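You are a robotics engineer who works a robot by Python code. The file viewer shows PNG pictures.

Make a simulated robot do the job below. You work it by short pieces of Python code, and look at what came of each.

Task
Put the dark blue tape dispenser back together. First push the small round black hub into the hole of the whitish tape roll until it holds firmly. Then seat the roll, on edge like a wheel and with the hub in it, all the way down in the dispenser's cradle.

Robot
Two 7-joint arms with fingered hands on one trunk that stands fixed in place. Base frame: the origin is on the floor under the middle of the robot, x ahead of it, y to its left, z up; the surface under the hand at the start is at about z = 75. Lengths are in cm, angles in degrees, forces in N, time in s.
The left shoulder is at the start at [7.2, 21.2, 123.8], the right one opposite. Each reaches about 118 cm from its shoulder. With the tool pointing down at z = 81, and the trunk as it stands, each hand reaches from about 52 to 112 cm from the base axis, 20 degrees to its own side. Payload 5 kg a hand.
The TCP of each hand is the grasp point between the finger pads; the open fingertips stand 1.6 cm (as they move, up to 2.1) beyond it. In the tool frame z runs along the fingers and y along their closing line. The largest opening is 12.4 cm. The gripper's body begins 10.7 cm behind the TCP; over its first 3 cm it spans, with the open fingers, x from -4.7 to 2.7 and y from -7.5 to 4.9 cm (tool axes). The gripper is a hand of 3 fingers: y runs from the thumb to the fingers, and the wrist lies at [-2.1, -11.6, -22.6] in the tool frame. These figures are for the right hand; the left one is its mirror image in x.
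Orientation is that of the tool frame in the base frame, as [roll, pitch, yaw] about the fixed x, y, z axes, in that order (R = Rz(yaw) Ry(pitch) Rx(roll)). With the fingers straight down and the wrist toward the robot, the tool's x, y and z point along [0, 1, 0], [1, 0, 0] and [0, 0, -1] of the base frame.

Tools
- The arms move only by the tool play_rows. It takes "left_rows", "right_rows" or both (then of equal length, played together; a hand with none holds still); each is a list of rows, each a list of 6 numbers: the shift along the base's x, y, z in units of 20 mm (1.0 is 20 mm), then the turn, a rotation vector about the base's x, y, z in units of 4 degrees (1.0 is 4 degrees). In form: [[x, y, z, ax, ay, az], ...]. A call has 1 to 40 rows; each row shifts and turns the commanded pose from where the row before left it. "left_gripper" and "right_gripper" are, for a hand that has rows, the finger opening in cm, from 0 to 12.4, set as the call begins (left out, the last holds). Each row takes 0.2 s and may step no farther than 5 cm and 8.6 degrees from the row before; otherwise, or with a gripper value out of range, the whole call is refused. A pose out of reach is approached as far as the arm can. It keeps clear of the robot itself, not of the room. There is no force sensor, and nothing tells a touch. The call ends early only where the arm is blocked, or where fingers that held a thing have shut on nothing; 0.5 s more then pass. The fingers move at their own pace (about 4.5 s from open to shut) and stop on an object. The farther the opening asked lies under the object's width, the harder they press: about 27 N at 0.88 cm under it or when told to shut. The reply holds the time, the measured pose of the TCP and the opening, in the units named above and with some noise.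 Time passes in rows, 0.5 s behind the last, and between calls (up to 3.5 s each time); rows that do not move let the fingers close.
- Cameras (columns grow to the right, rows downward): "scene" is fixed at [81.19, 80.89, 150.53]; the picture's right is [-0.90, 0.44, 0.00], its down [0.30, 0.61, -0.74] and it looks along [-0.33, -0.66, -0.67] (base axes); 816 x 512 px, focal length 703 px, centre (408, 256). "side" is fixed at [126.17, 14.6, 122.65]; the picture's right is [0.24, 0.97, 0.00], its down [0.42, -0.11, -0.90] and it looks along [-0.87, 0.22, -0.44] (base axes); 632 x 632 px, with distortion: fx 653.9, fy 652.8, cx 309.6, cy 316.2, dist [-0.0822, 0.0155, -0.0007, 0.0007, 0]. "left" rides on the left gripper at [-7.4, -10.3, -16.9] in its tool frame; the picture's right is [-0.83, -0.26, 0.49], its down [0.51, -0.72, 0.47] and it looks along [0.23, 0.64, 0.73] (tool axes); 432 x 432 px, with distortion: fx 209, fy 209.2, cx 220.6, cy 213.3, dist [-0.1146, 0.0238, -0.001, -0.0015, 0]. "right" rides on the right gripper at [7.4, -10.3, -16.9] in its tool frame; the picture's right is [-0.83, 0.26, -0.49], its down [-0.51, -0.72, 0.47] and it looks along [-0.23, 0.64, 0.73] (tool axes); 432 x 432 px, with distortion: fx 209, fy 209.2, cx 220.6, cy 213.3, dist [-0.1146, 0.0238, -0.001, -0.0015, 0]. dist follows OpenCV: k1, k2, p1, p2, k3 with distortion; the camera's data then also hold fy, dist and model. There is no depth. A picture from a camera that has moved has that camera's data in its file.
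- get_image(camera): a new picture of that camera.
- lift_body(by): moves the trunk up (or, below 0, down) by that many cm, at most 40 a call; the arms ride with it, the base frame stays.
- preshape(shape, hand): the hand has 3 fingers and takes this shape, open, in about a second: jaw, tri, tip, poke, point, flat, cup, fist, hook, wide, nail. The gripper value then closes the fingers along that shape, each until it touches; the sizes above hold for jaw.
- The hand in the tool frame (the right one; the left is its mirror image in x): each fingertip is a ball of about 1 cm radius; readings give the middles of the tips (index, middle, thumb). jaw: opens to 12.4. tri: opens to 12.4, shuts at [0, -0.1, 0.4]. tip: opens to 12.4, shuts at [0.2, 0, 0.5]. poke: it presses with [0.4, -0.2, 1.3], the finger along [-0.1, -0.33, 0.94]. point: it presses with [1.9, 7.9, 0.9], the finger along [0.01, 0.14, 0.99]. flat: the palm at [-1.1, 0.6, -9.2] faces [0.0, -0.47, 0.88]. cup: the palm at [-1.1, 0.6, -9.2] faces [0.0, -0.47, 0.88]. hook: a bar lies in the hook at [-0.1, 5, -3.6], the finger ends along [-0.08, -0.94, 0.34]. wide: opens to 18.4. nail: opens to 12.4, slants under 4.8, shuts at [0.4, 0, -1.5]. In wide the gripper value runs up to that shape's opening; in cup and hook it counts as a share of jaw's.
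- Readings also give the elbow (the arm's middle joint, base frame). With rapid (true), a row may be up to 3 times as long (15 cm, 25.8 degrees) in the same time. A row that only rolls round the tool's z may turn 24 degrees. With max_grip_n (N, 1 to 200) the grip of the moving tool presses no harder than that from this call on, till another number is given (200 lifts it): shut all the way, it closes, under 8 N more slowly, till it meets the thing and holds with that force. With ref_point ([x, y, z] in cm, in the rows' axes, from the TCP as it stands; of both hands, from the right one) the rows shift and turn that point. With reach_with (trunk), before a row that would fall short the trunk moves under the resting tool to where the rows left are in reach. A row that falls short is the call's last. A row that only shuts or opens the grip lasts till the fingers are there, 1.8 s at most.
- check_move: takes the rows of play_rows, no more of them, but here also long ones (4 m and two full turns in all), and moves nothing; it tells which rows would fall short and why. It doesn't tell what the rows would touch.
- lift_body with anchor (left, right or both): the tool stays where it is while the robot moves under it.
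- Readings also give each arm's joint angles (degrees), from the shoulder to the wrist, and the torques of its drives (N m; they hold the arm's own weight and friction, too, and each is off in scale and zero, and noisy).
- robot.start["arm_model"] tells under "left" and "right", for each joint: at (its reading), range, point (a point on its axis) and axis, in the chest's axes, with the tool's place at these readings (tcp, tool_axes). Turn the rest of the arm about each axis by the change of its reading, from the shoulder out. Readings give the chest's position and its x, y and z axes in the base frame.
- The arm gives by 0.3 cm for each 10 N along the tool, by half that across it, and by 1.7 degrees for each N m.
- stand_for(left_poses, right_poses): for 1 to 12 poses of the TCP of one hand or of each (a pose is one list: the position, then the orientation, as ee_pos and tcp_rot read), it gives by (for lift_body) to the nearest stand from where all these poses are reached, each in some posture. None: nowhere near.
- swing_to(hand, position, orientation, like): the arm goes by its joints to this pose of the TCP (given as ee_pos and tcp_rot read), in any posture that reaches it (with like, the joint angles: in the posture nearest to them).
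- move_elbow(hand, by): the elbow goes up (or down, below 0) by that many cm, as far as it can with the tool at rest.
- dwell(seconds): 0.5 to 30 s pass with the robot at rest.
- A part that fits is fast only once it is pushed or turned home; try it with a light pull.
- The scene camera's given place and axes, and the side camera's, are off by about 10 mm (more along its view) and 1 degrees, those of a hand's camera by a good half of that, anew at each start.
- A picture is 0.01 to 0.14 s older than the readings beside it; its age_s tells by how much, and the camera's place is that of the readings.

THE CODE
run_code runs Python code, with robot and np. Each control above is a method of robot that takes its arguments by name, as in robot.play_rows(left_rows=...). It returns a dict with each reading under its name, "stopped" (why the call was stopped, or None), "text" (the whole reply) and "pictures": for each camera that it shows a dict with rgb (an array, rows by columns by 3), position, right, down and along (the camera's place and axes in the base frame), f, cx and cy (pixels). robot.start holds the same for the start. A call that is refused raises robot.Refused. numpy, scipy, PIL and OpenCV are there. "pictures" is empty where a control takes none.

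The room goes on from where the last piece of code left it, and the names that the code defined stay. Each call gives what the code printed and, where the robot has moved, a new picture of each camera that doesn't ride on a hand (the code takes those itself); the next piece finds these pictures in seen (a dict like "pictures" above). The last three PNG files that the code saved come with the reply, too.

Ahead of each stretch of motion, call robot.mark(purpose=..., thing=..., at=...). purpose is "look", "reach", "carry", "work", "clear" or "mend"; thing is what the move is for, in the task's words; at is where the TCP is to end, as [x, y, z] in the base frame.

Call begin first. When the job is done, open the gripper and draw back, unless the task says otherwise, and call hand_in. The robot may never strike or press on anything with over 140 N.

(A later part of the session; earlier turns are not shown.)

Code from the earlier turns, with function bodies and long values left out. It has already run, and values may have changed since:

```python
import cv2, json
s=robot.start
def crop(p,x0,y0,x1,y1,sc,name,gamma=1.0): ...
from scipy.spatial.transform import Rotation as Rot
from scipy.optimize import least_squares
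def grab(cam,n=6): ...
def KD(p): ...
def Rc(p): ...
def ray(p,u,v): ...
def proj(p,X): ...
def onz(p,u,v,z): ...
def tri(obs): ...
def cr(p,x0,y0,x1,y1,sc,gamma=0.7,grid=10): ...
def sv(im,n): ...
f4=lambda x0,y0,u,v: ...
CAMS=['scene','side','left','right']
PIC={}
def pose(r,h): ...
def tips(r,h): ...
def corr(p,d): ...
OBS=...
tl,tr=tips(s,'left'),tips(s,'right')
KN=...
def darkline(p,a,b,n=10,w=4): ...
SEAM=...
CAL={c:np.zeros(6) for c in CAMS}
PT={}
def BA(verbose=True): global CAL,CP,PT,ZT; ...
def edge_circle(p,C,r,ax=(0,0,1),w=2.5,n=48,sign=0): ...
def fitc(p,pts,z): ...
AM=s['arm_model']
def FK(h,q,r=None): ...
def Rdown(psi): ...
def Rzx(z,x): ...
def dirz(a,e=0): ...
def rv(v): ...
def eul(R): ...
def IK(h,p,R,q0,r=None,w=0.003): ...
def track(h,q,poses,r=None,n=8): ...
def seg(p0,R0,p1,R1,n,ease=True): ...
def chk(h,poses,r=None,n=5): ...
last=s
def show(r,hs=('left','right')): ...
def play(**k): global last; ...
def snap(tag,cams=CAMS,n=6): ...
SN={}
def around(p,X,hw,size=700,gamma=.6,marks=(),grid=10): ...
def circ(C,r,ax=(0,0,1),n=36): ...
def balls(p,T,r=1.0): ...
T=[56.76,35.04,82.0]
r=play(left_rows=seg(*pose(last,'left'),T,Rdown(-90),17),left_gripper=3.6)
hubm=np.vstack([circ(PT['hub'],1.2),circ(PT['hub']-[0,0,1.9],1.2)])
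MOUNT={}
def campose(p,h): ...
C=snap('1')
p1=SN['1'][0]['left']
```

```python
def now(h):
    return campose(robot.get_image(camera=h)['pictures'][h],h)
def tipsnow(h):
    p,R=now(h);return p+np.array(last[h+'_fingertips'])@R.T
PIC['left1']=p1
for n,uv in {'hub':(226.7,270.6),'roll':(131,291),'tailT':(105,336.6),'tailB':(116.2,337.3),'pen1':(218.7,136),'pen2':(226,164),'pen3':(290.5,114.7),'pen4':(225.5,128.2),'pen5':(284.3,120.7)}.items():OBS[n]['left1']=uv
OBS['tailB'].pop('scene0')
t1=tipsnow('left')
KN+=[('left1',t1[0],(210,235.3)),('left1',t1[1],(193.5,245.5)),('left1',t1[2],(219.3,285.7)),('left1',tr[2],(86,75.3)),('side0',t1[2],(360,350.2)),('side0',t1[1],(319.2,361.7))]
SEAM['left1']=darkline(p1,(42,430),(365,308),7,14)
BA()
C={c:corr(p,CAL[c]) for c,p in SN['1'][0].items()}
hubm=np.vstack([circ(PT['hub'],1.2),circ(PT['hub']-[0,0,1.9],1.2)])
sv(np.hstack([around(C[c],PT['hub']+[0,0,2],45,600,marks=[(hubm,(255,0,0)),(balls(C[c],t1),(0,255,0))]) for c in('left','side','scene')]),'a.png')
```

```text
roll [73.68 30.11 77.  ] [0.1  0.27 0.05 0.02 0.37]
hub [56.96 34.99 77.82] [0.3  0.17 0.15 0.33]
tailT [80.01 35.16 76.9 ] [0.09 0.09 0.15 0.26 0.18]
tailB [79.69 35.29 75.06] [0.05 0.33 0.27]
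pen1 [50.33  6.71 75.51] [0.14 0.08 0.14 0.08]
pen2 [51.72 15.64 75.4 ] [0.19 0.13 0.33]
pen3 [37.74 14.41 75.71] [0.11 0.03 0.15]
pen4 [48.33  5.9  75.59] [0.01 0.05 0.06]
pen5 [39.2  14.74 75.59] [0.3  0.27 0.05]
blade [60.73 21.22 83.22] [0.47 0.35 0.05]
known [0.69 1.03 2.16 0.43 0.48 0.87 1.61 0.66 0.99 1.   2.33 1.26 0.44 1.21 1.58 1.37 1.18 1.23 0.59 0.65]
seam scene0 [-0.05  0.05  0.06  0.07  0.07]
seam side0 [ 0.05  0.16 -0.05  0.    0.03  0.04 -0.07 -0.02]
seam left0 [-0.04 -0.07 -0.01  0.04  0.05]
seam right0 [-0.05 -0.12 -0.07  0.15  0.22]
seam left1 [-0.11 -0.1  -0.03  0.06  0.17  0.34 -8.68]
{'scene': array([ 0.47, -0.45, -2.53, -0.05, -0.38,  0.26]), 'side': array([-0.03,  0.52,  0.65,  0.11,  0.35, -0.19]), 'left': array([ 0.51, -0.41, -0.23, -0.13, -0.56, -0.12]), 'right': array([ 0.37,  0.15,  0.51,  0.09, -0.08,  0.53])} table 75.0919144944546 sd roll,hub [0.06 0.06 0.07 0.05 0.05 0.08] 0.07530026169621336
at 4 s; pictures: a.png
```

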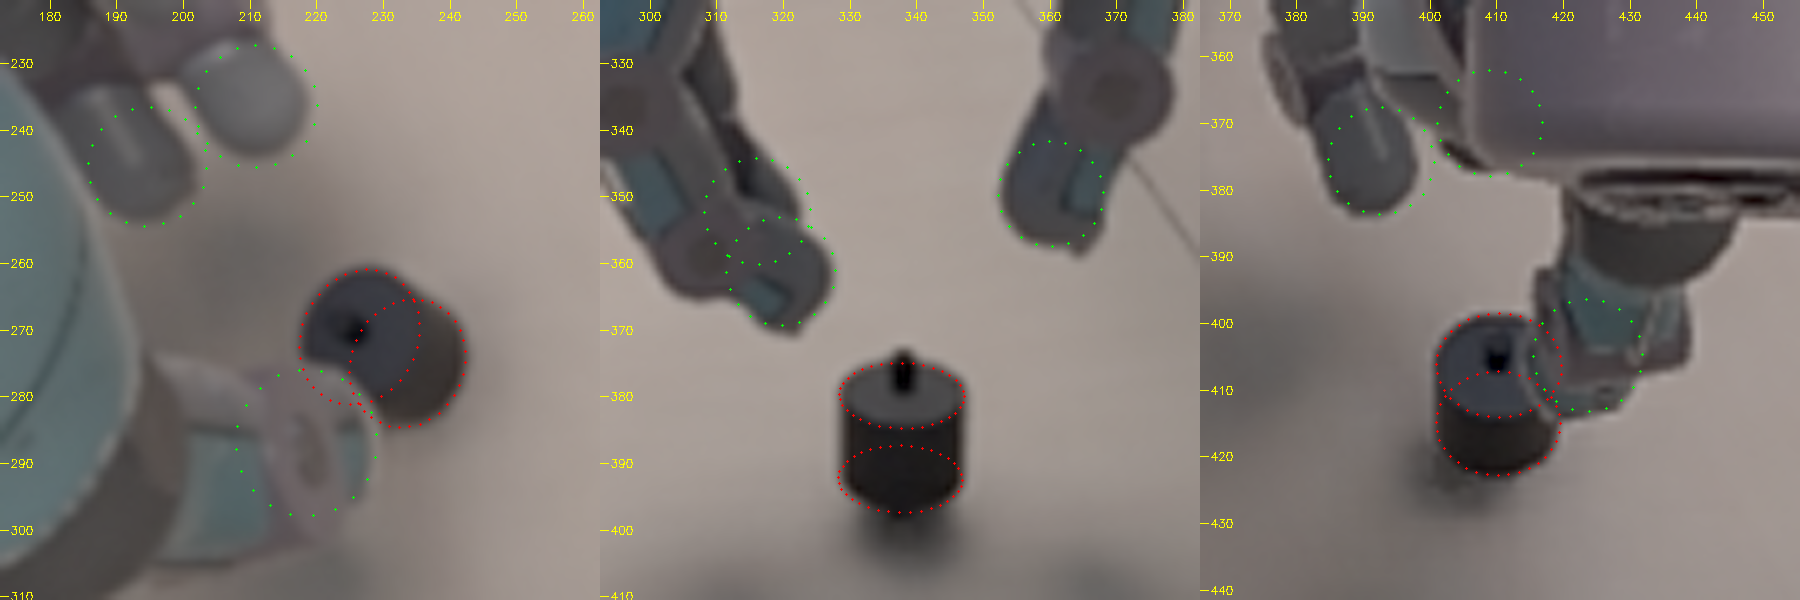

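```python
SEAM['left1']=SEAM['left1'][:-1]
def shift(d,n,w=(0,0,0)):return seg(np.zeros(3),np.eye(3),np.array(d,float),rv(w),n)
Z=[[0]*6]
r=play(left_rows=shift([-0.12,0.08,-4.15],5),left_gripper=3.0)
C=snap('2');print(now('left')[0],eul(now('left')[1]));t=tipsnow('left');print(t,np.linalg.norm((t-PT['hub'])[:,:2],axis=1))
sv(np.hstack([around(C[c],PT['hub'],35,600,marks=[(hubm,(255,0,0)),(balls(C[c],t),(0,255,0))]) for c in('left','side','scene')]),'a.png')
```

```text
t 5.4 stopped None chest [5.49, 0.03, 124.81]
left [56.75, 35.18, 77.81] [-179.9, -0.4, -0.1] w 2.95 [[-0.77, 2.52, 0.48], [1.51, 2.52, 0.51], [-0.01, -2.53, 0.32]] 
   q [37.4, 49.4, -9.5, 104.4, 86.5, -89.2, -69.3] elb [16.29, 57.13, 93.47] 
   tq [31.78, 40.47, 16.78, 10.76, 0.43, 0.56, 0.16]
[56.49 35.23 77.73] [-179.9    -0.35   -0.08]
[[55.72 32.71 77.24]
 [58.   32.71 77.22]
 [56.48 37.76 77.41]] [2.59 2.51 2.81]
at 5 s; pictures: scene, side, a.png
```

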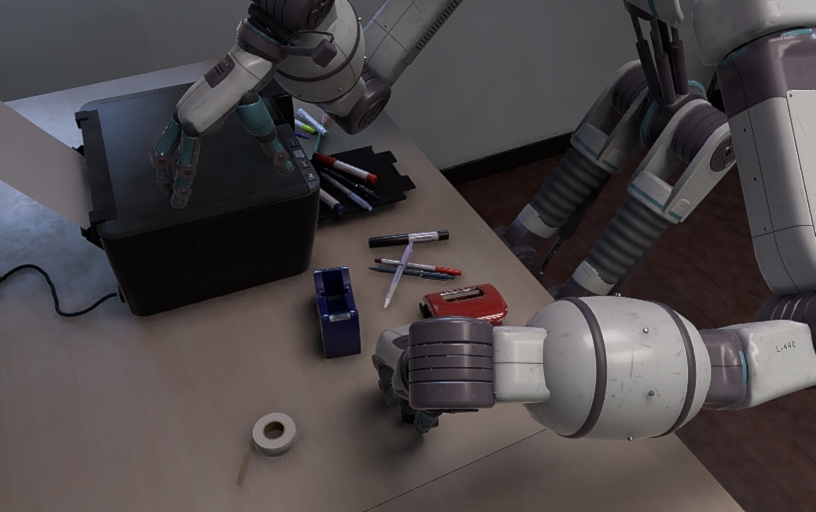

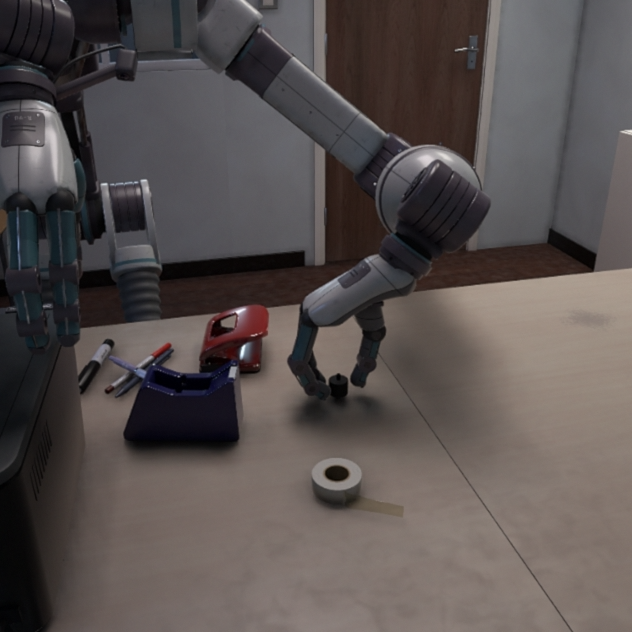

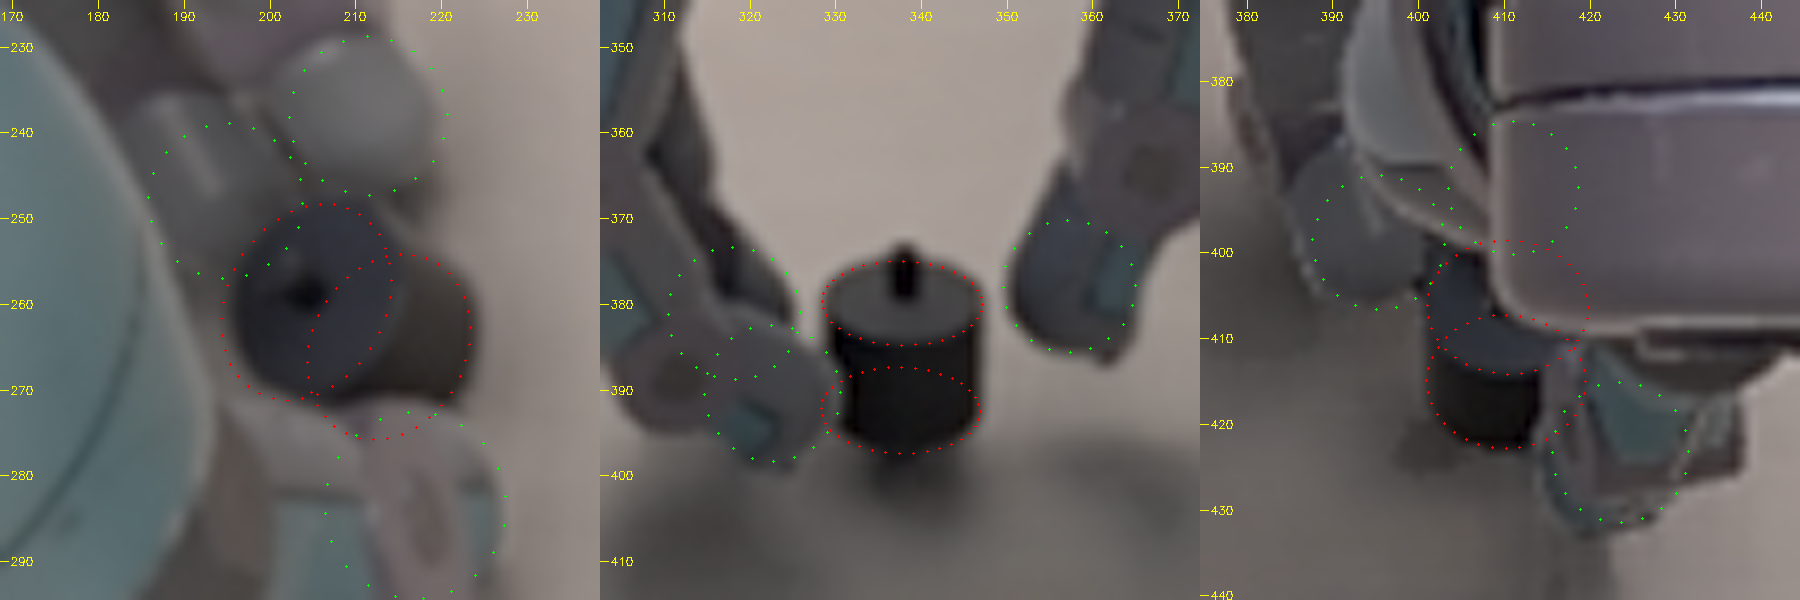

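```python
q=robot.check_move(left_rows=Z);print({k:v for k,v in q.items() if k!='pictures'})
print(MOUNT)
for tag in '12':
    p=SN[tag][0]['left'];a,R=pose(SN[tag][1],'left');print(R.T@(p['position']-a),FK('left',SN[tag][1]['left_joint angles'],SN[tag][1])[0])
    p=SN[tag][0]['right'];a,R=pose(SN[tag][1],'right');print('  r',p['position'],a,R.T@(p['position']-a))
```

```text
{'stopped': None, 'text': 'every row is in reach\nleft fingertips at the last pose, as now bent (base frame): [[55.9, 32.7, 77.3], [58.2, 32.7, 77.3], [56.7, 37.8, 77.5]]', 'every row is in reach': '', 'left fingertips at the last pose, as now bent (base frame)': [[55.9, 32.7, 77.3], [58.2, 32.7, 77.3], [56.7, 37.8, 77.5]]}
{'left': (array([ -7.33, -10.36, -16.89]), array([[-0.83, -0.26,  0.49],
       [ 0.51, -0.72,  0.47],
       [ 0.23,  0.64,  0.73]])), 'right': (array([  7.42, -10.35, -16.89]), array([[-0.83,  0.26, -0.49],
       [-0.51, -0.72,  0.47],
       [-0.23,  0.64,  0.73]]))}
[ -7.55 -10.45 -16.88] [56.93 35.02 82.05]
  r [ 58.27  13.01 114.84] [68.6   5.57 97.96] [  7.42 -10.34 -16.88]
[ -7.58 -10.41 -16.82] [56.81 35.2  77.87]
  r [ 58.29  13.02 114.83] [68.62  5.58 97.94] [  7.42 -10.34 -16.89]
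at 5 s; pictures: scene, side
```

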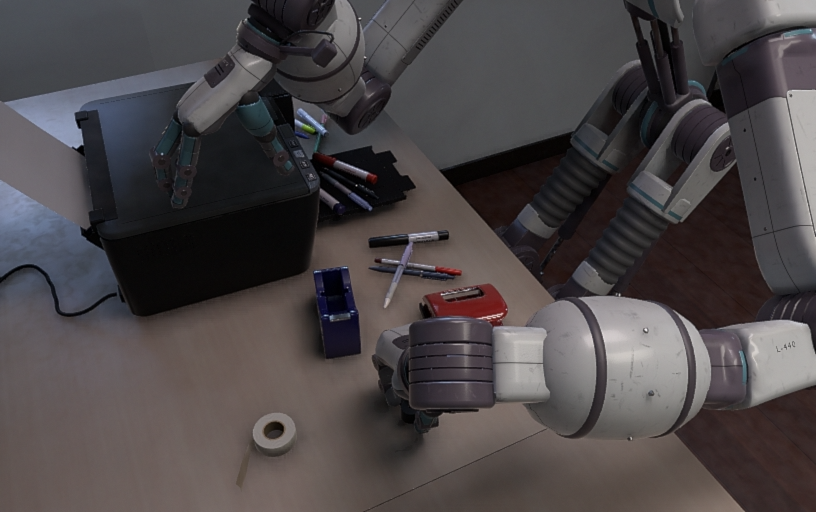

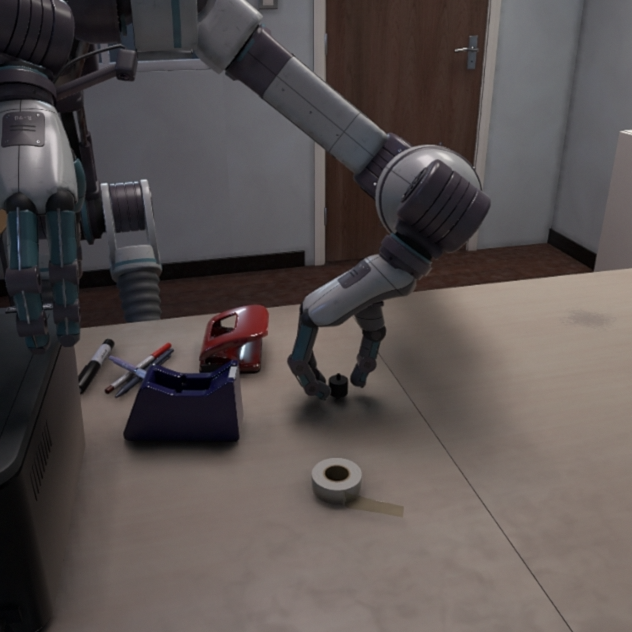

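```python
MOUNT['left']=(np.array([-7.42,-10.34,-16.89]),MOUNT['left'][1]);MOUNT['right']=(np.array([7.42,-10.34,-16.89]),MOUNT['right'][1])
r=play(left_rows=[[0,-.04,.11,0,0,0]]+Z*3,left_gripper=0,max_grip_n=7)
C=snap('3');print(now('left')[0],eul(now('left')[1]));t=tipsnow('left');print(t,np.linalg.norm((t-PT['hub'])[:,:2],axis=1))
sv(np.hstack([around(C[c],PT['hub'],30,800,marks=[(hubm,(255,0,0)),(balls(C[c],t),(0,255,0))]) for c in('left','side')]),'a.png')
```

```text
t 6.7 stopped None chest [5.48, 0.03, 124.81]
left [56.76, 35.05, 77.91] [-179.9, -0.4, -0.1] w 1.65 [[-0.77, 1.72, 0.53], [1.61, 1.7, 0.51], [0.03, -2.18, 0.36]] 
   q [37.5, 49.4, -9.6, 104.6, 86.5, -89.3, -69.0] elb [16.26, 57.03, 93.39] 
   tq [30.91, 39.03, 15.76, 10.39, 0.39, 0.45, 0.16]
[56.62 35.18 77.94] [-179.91   -0.33   -0.1 ]
[[55.85 33.47 77.4 ]
 [58.23 33.48 77.43]
 [56.65 37.36 77.58]] [1.88 1.97 2.39]
at 7 s; pictures: scene, side, a.png
```

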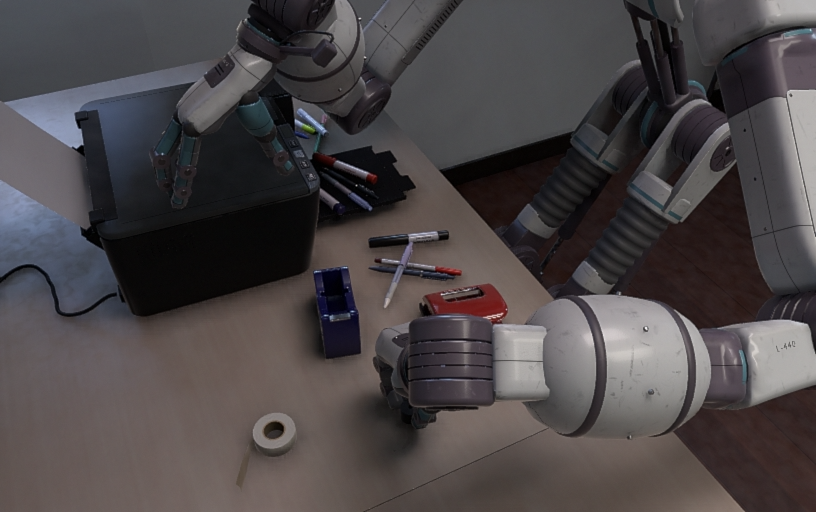

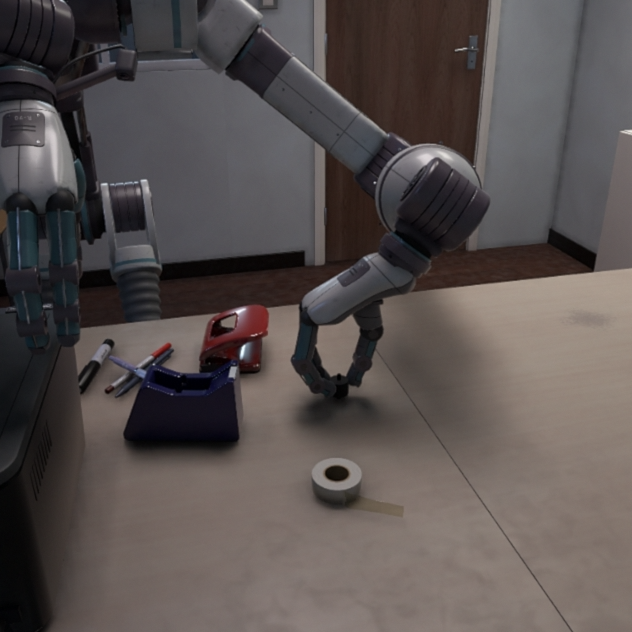

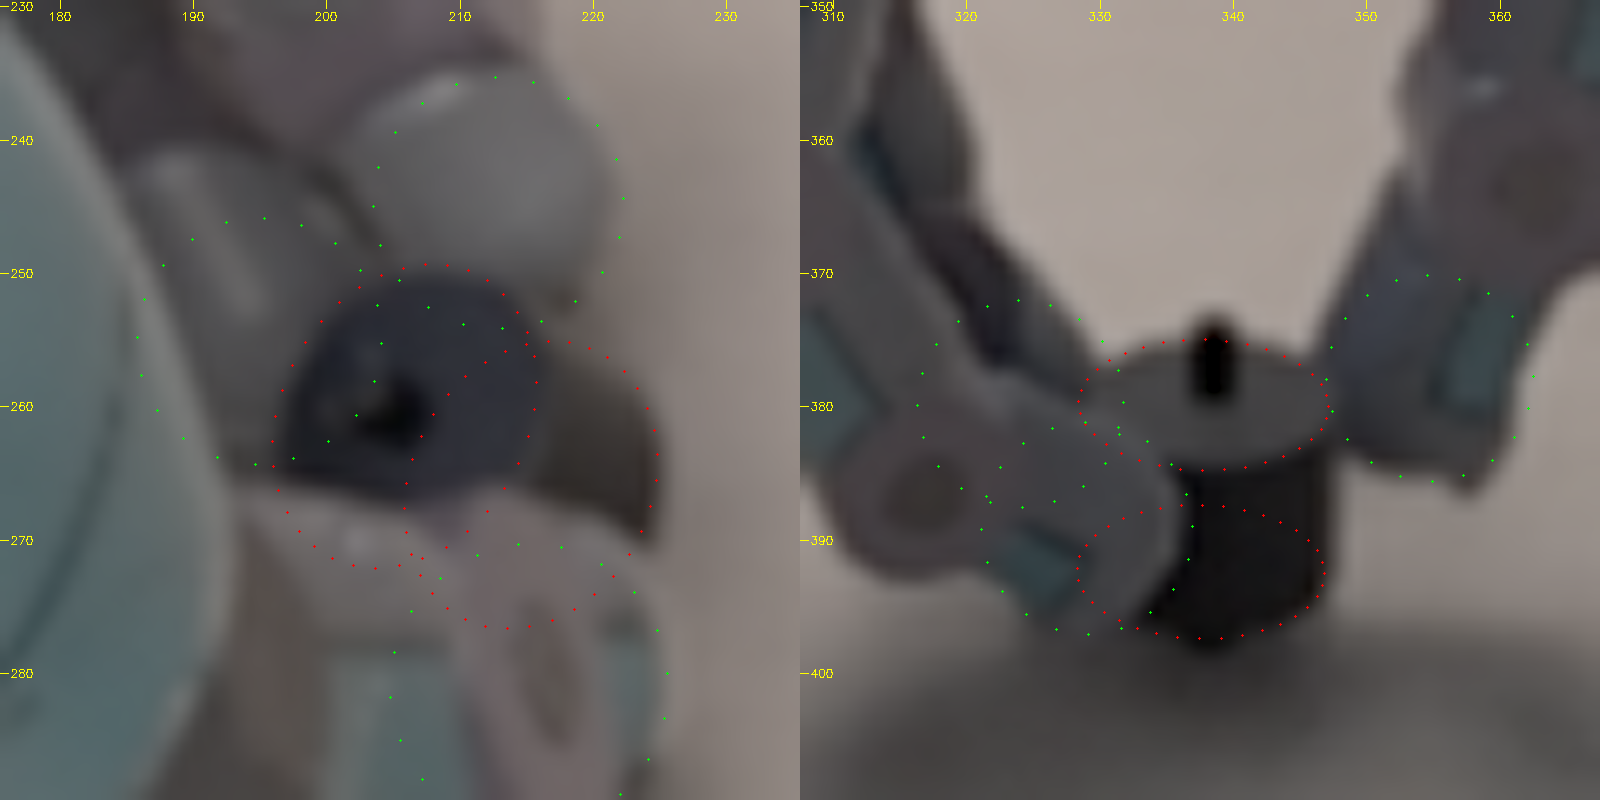

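```python
from scipy.special import comb
def bez(ctrl,n,w=(0,0,0),wspan=(0,1)):
    ctrl=np.array(ctrl,float);t=np.linspace(0,1,n+1);t=.35*t+.65*(3*t**2-2*t**3);k=len(ctrl)-1
    P=sum(comb(k,i)*(t**i*(1-t)**(k-i))[:,None]*ctrl[i] for i in range(k+1))
    u=np.clip((np.linspace(0,1,n+1)-wspan[0])/(wspan[1]-wspan[0]),0,1);u=.35*u+.65*(3*u**2-2*u**3)
    return [list(np.r_[d/2,np.array(w)*e/4]) for d,e in zip(np.diff(P,axis=0),np.diff(u))]
d=np.array([16.72,-4.96,1.7])
robot.mark(purpose='carry',thing='black hub',at=[73.35,30.2,78.5])
r=play(left_rows=bez([[0,0,0],[0,0,6],d+[0,0,6],d],14))
C=snap('4');pl,Rl=now('left');print(pl,eul(Rl));t=tipsnow('left')
H=pl+[.34,-.11,-.12];print(H)
def hubmod(H,ax=(0,0,1)):
    ax=np.array(ax,float);return np.vstack([circ(H,1.2,ax),circ(H-1.9*ax,1.2,ax),circ(H+.85*ax,.22,ax,8),circ(H-2.75*ax,.22,ax,8)])
def rollmod(H,ax=(0,0,1)):
    ax=np.array(ax,float);return np.vstack([circ(H,1.26,ax),circ(H,2.63,ax,48),circ(H-1.9*ax,2.63,ax,48)])
sv(np.hstack([around(C[c],PT['roll']+[0,0,1],hw,640,marks=[(hubmod(H),(255,0,0)),(rollmod(PT['roll']),(0,255,0))]) for c,hw in(('left',35),('side',40),('right',30))]),'a.png')
```

```text
t 9.1 stopped stopped in row 10 (left hand): the held thing left the tool; the commanded pose is now the measured one chest [5.45, 0.04, 124.81]
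left [69.66, 31.1, 83.11] [180.0, 0.0, -0.2] w 0.0 [[-0.74, 0.68, 0.55], [1.64, 0.61, 0.48], [-0.04, -0.97, 0.44]] 
   q [59.6, 40.6, -19.8, 89.4, 83.1, -95.7, -67.3] elb [29.93, 51.47, 94.29] 
   tq [47.79, 29.1, 14.93, 11.31, 0.31, 0.48, 0.09]
[69.58 31.22 83.18] [179.87   0.05  -0.28]
[69.92 31.11 83.06]
at 9 s; pictures: scene, side, a.png
```

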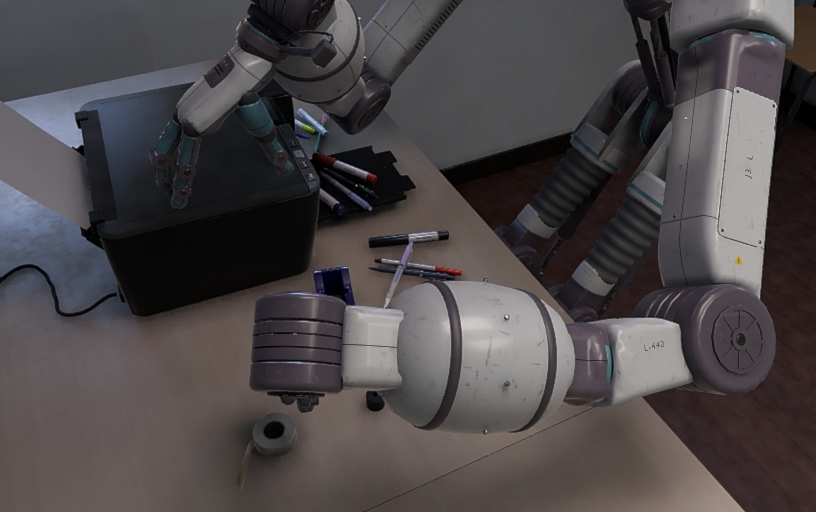

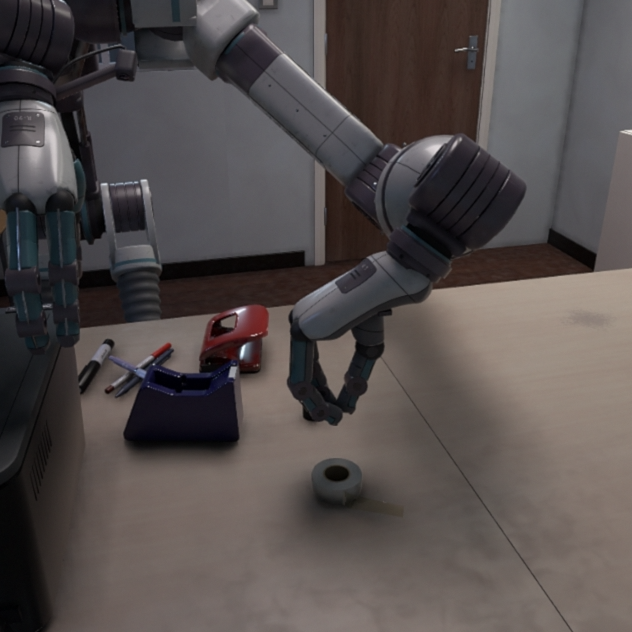

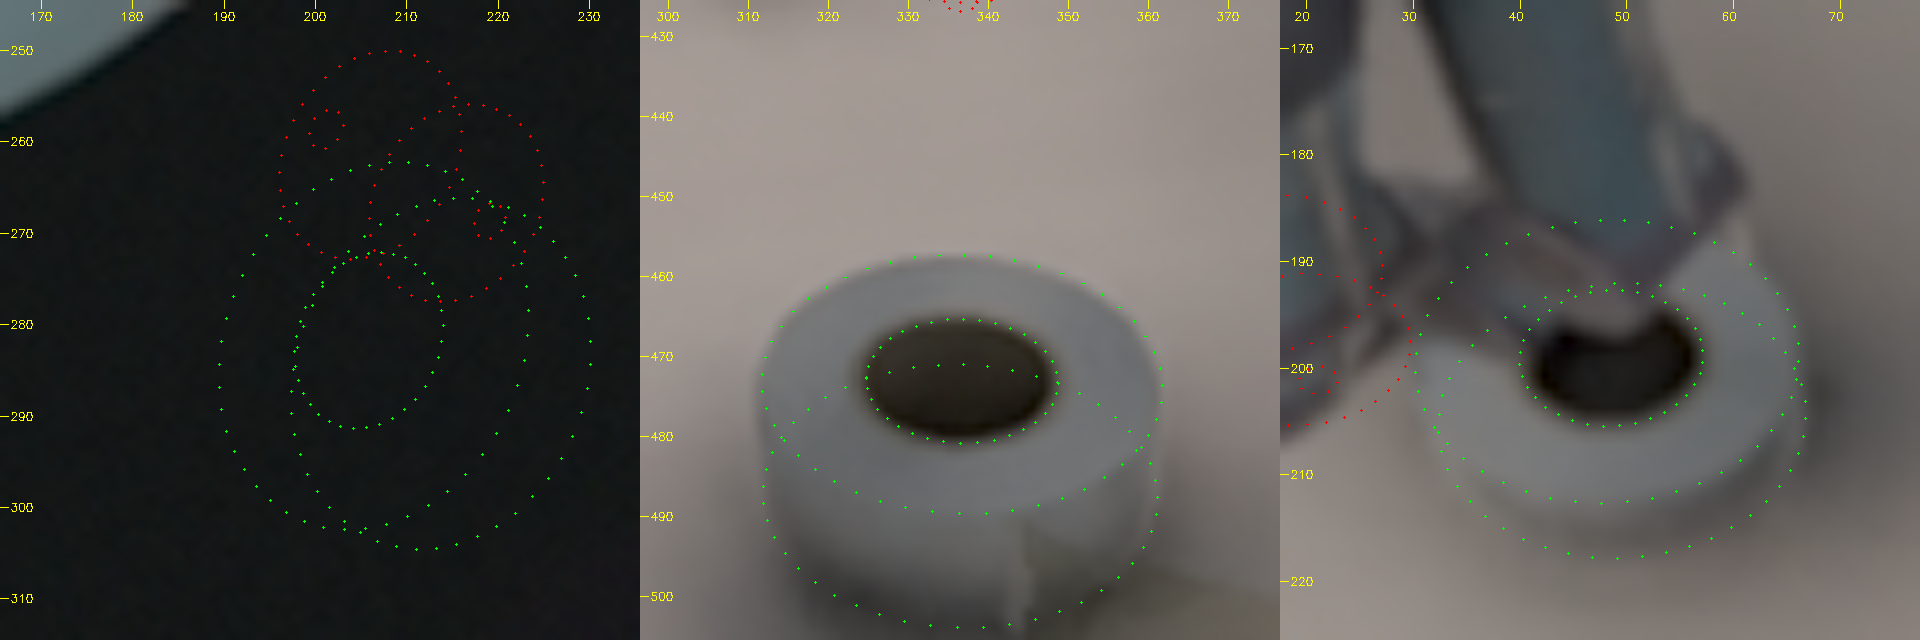

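```python
C=snap('4',n=10)
X=onz(C['scene'],374,401,76.3);print(X)
sv(np.hstack([around(C[c],X,25,750,.5) for c in('scene','side')]),'a.png')
sv(np.hstack([cr(C[c],0,0,432,432,2,.7,40) for c in('left','right')]),'b.png')
```

```text
[60.38 31.19 76.3 ]
at 9 s; pictures: a.png, b.png
```

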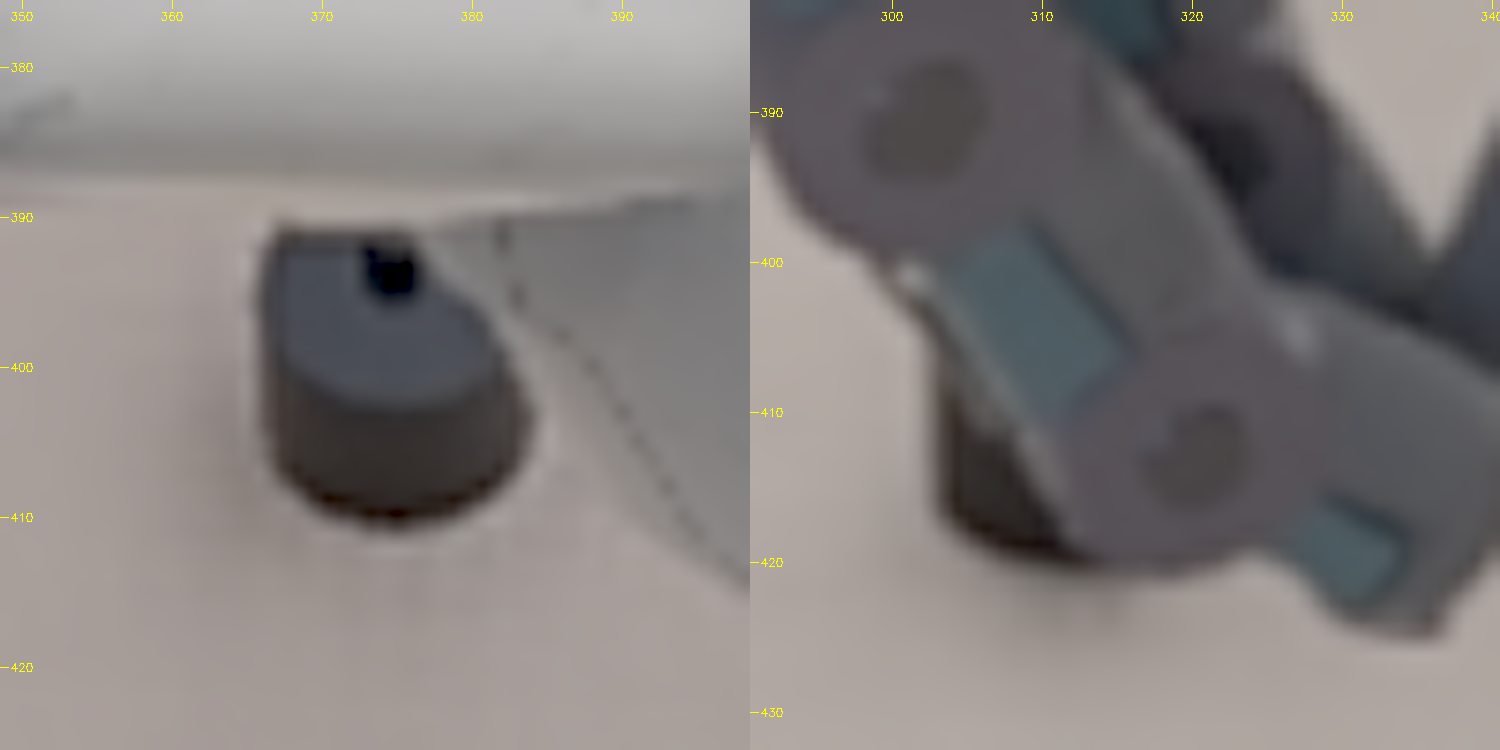

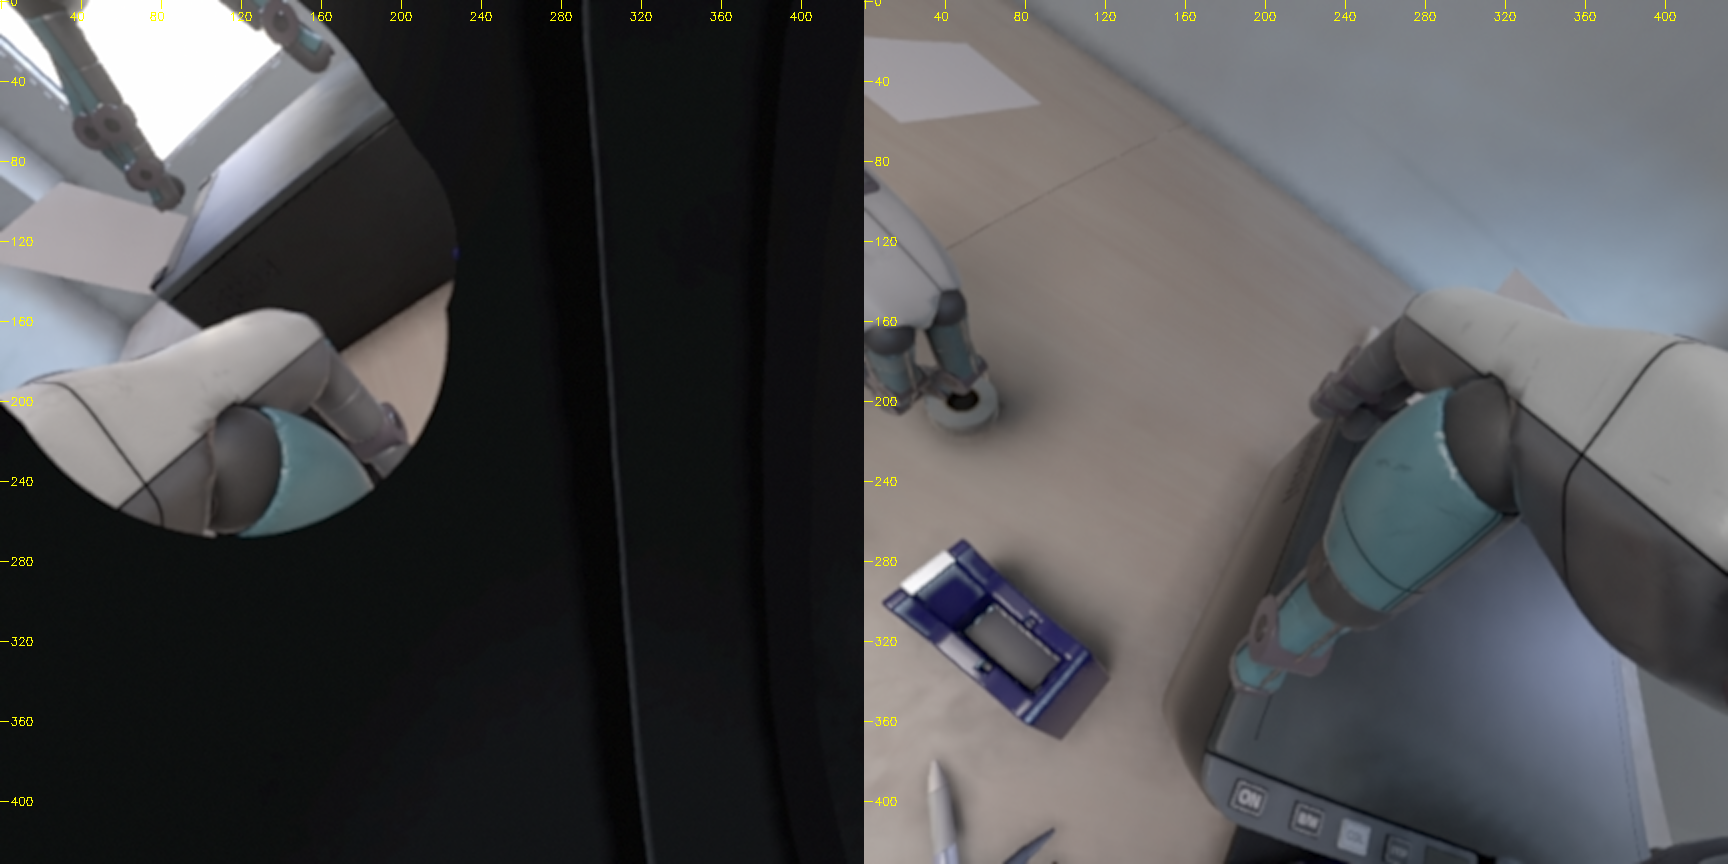

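```python
for z in (76.95,77.82):
    X=onz(C['scene'],374.7,394.7,z);print(X,proj(C['side'],circ(X-[0,0,1.9],1.2)).min(0),proj(C['side'],circ(X-[0,0,1.9],1.2)).max(0))
HUB=onz(C['scene'],374.7,394.7,77.82)
RL=Rdown(-65)
T=HUB-RL@[0.38,0.12,0];T[2]=81.5;print(T)
robot.mark(purpose='mend',thing='black hub',at=[round(T[0],1),round(T[1],1),77.6])
pl,Rl=now('left');w=np.degrees(Rot.from_matrix(RL@Rl.T).as_rotvec());d=T-pl
r=play(left_rows=bez([[0,0,0],d*[.8,.8,0],d],10,w),left_gripper=3.6,max_grip_n=15)
C=snap('5');pl,Rl=now('left');print(pl,eul(Rl));t=tipsnow('left')
sv(np.hstack([around(C[c],HUB+[0,0,1],hw,640,marks=[(hubmod(HUB),(255,0,0)),(balls(C[c],t),(0,255,0))]) for c,hw in(('left',35),('side',35),('scene',30))]),'a.png')
```

```text
[60.06 30.75 76.95] [302.03 410.41] [321.26 421.41]
[60.31 31.35 77.82] [307.08 405.06] [326.43 416.  ]
[59.92 31.29 81.5 ]
t 11.5 stopped None chest [5.46, 0.04, 124.81]
left [59.88, 31.27, 81.38] [-179.8, 0.1, 25.3] w 3.38 [[-0.96, 2.72, 0.5], [1.57, 2.68, 0.54], [0.0, -2.85, 0.45]] 
   q [37.3, 47.4, -7.9, 111.8, 75.7, -80.3, -40.5] elb [16.41, 55.86, 92.51] 
   tq [32.72, 36.6, 15.46, 10.27, 0.04, 1.28, 0.12]
[59.79 31.23 81.54] [-179.85   -0.03   25.28]
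at 12 s; pictures: scene, side, a.png
```

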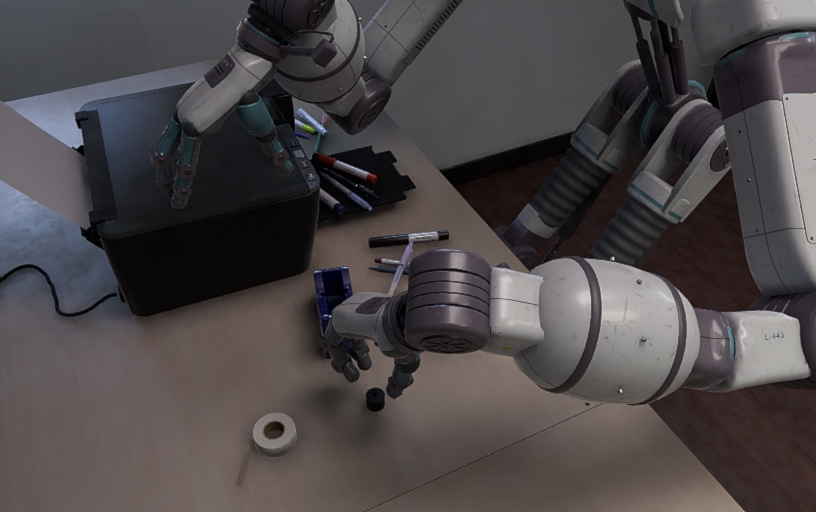

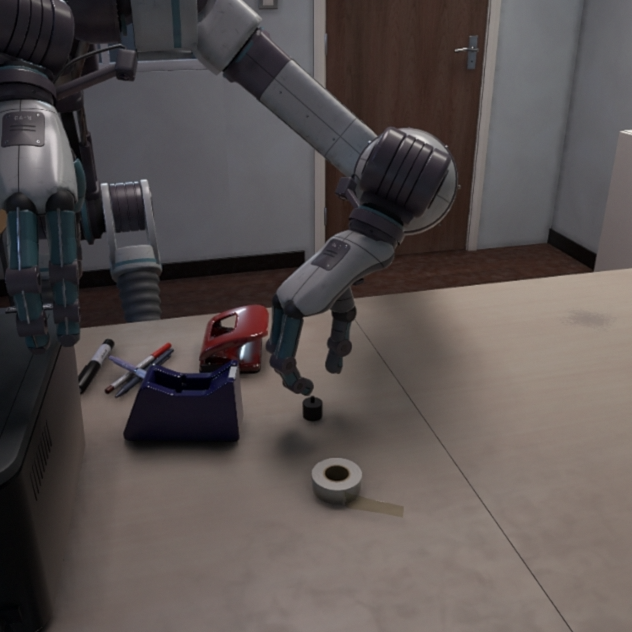

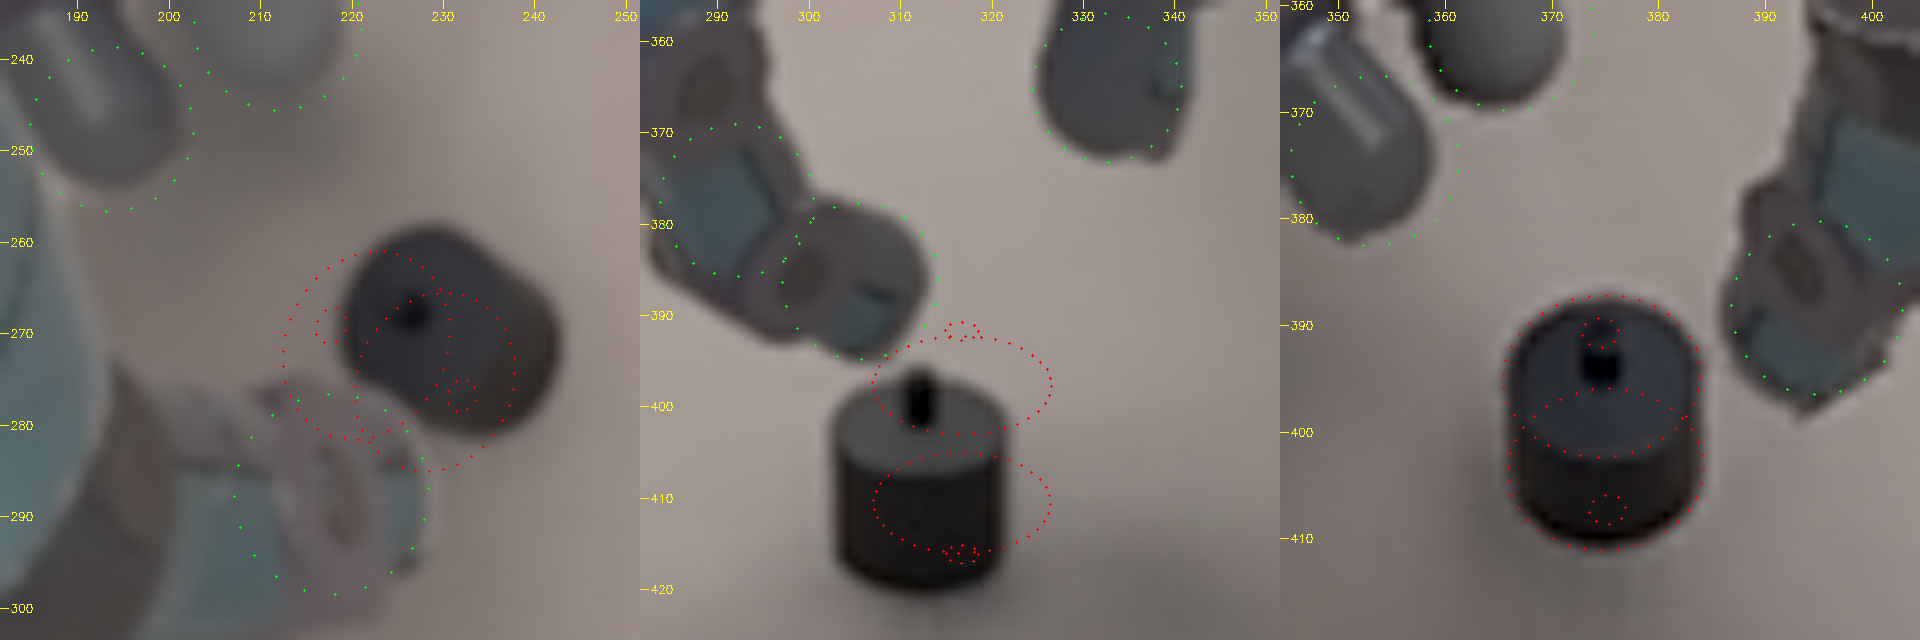

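```python
PIC['left5']=SN['5'][0]['left']
OBS['hub2']={'side0':(312.1,402.0),'scene0':(374.7,394.6),'left5':(228,268.4)}
print(tri([(C['side'],312.1,402),(C['scene'],374.7,394.6),(C['left'],228,268.4)]))
HUB=tri([(C['side'],312.1,402),(C['scene'],374.7,394.6),(C['left'],228,268.4)])[0]
sv(np.hstack([around(C[c],HUB-[0,0,1],hw,640,.5,marks=[(hubmod(HUB),(255,0,0))]) for c,hw in(('left',22),('side',22),('scene',22))]),'a.png')
sv(np.hstack([around(C[c],HUB-[0,0,1],hw,640,.5) for c,hw in(('left',22),('side',22),('scene',22))]),'b.png')
sv(around(C['left'],HUB,216,1296,.7,marks=[(np.array(list(PT.values())),(255,0,0)),(rollmod(PT['roll']),(0,255,0))],grid=20),'c.png')
```

```text
(array([60.  , 30.81, 77.01]), [0.05, 0.08, 0.07])
at 12 s; pictures: a.png, b.png, c.png
```

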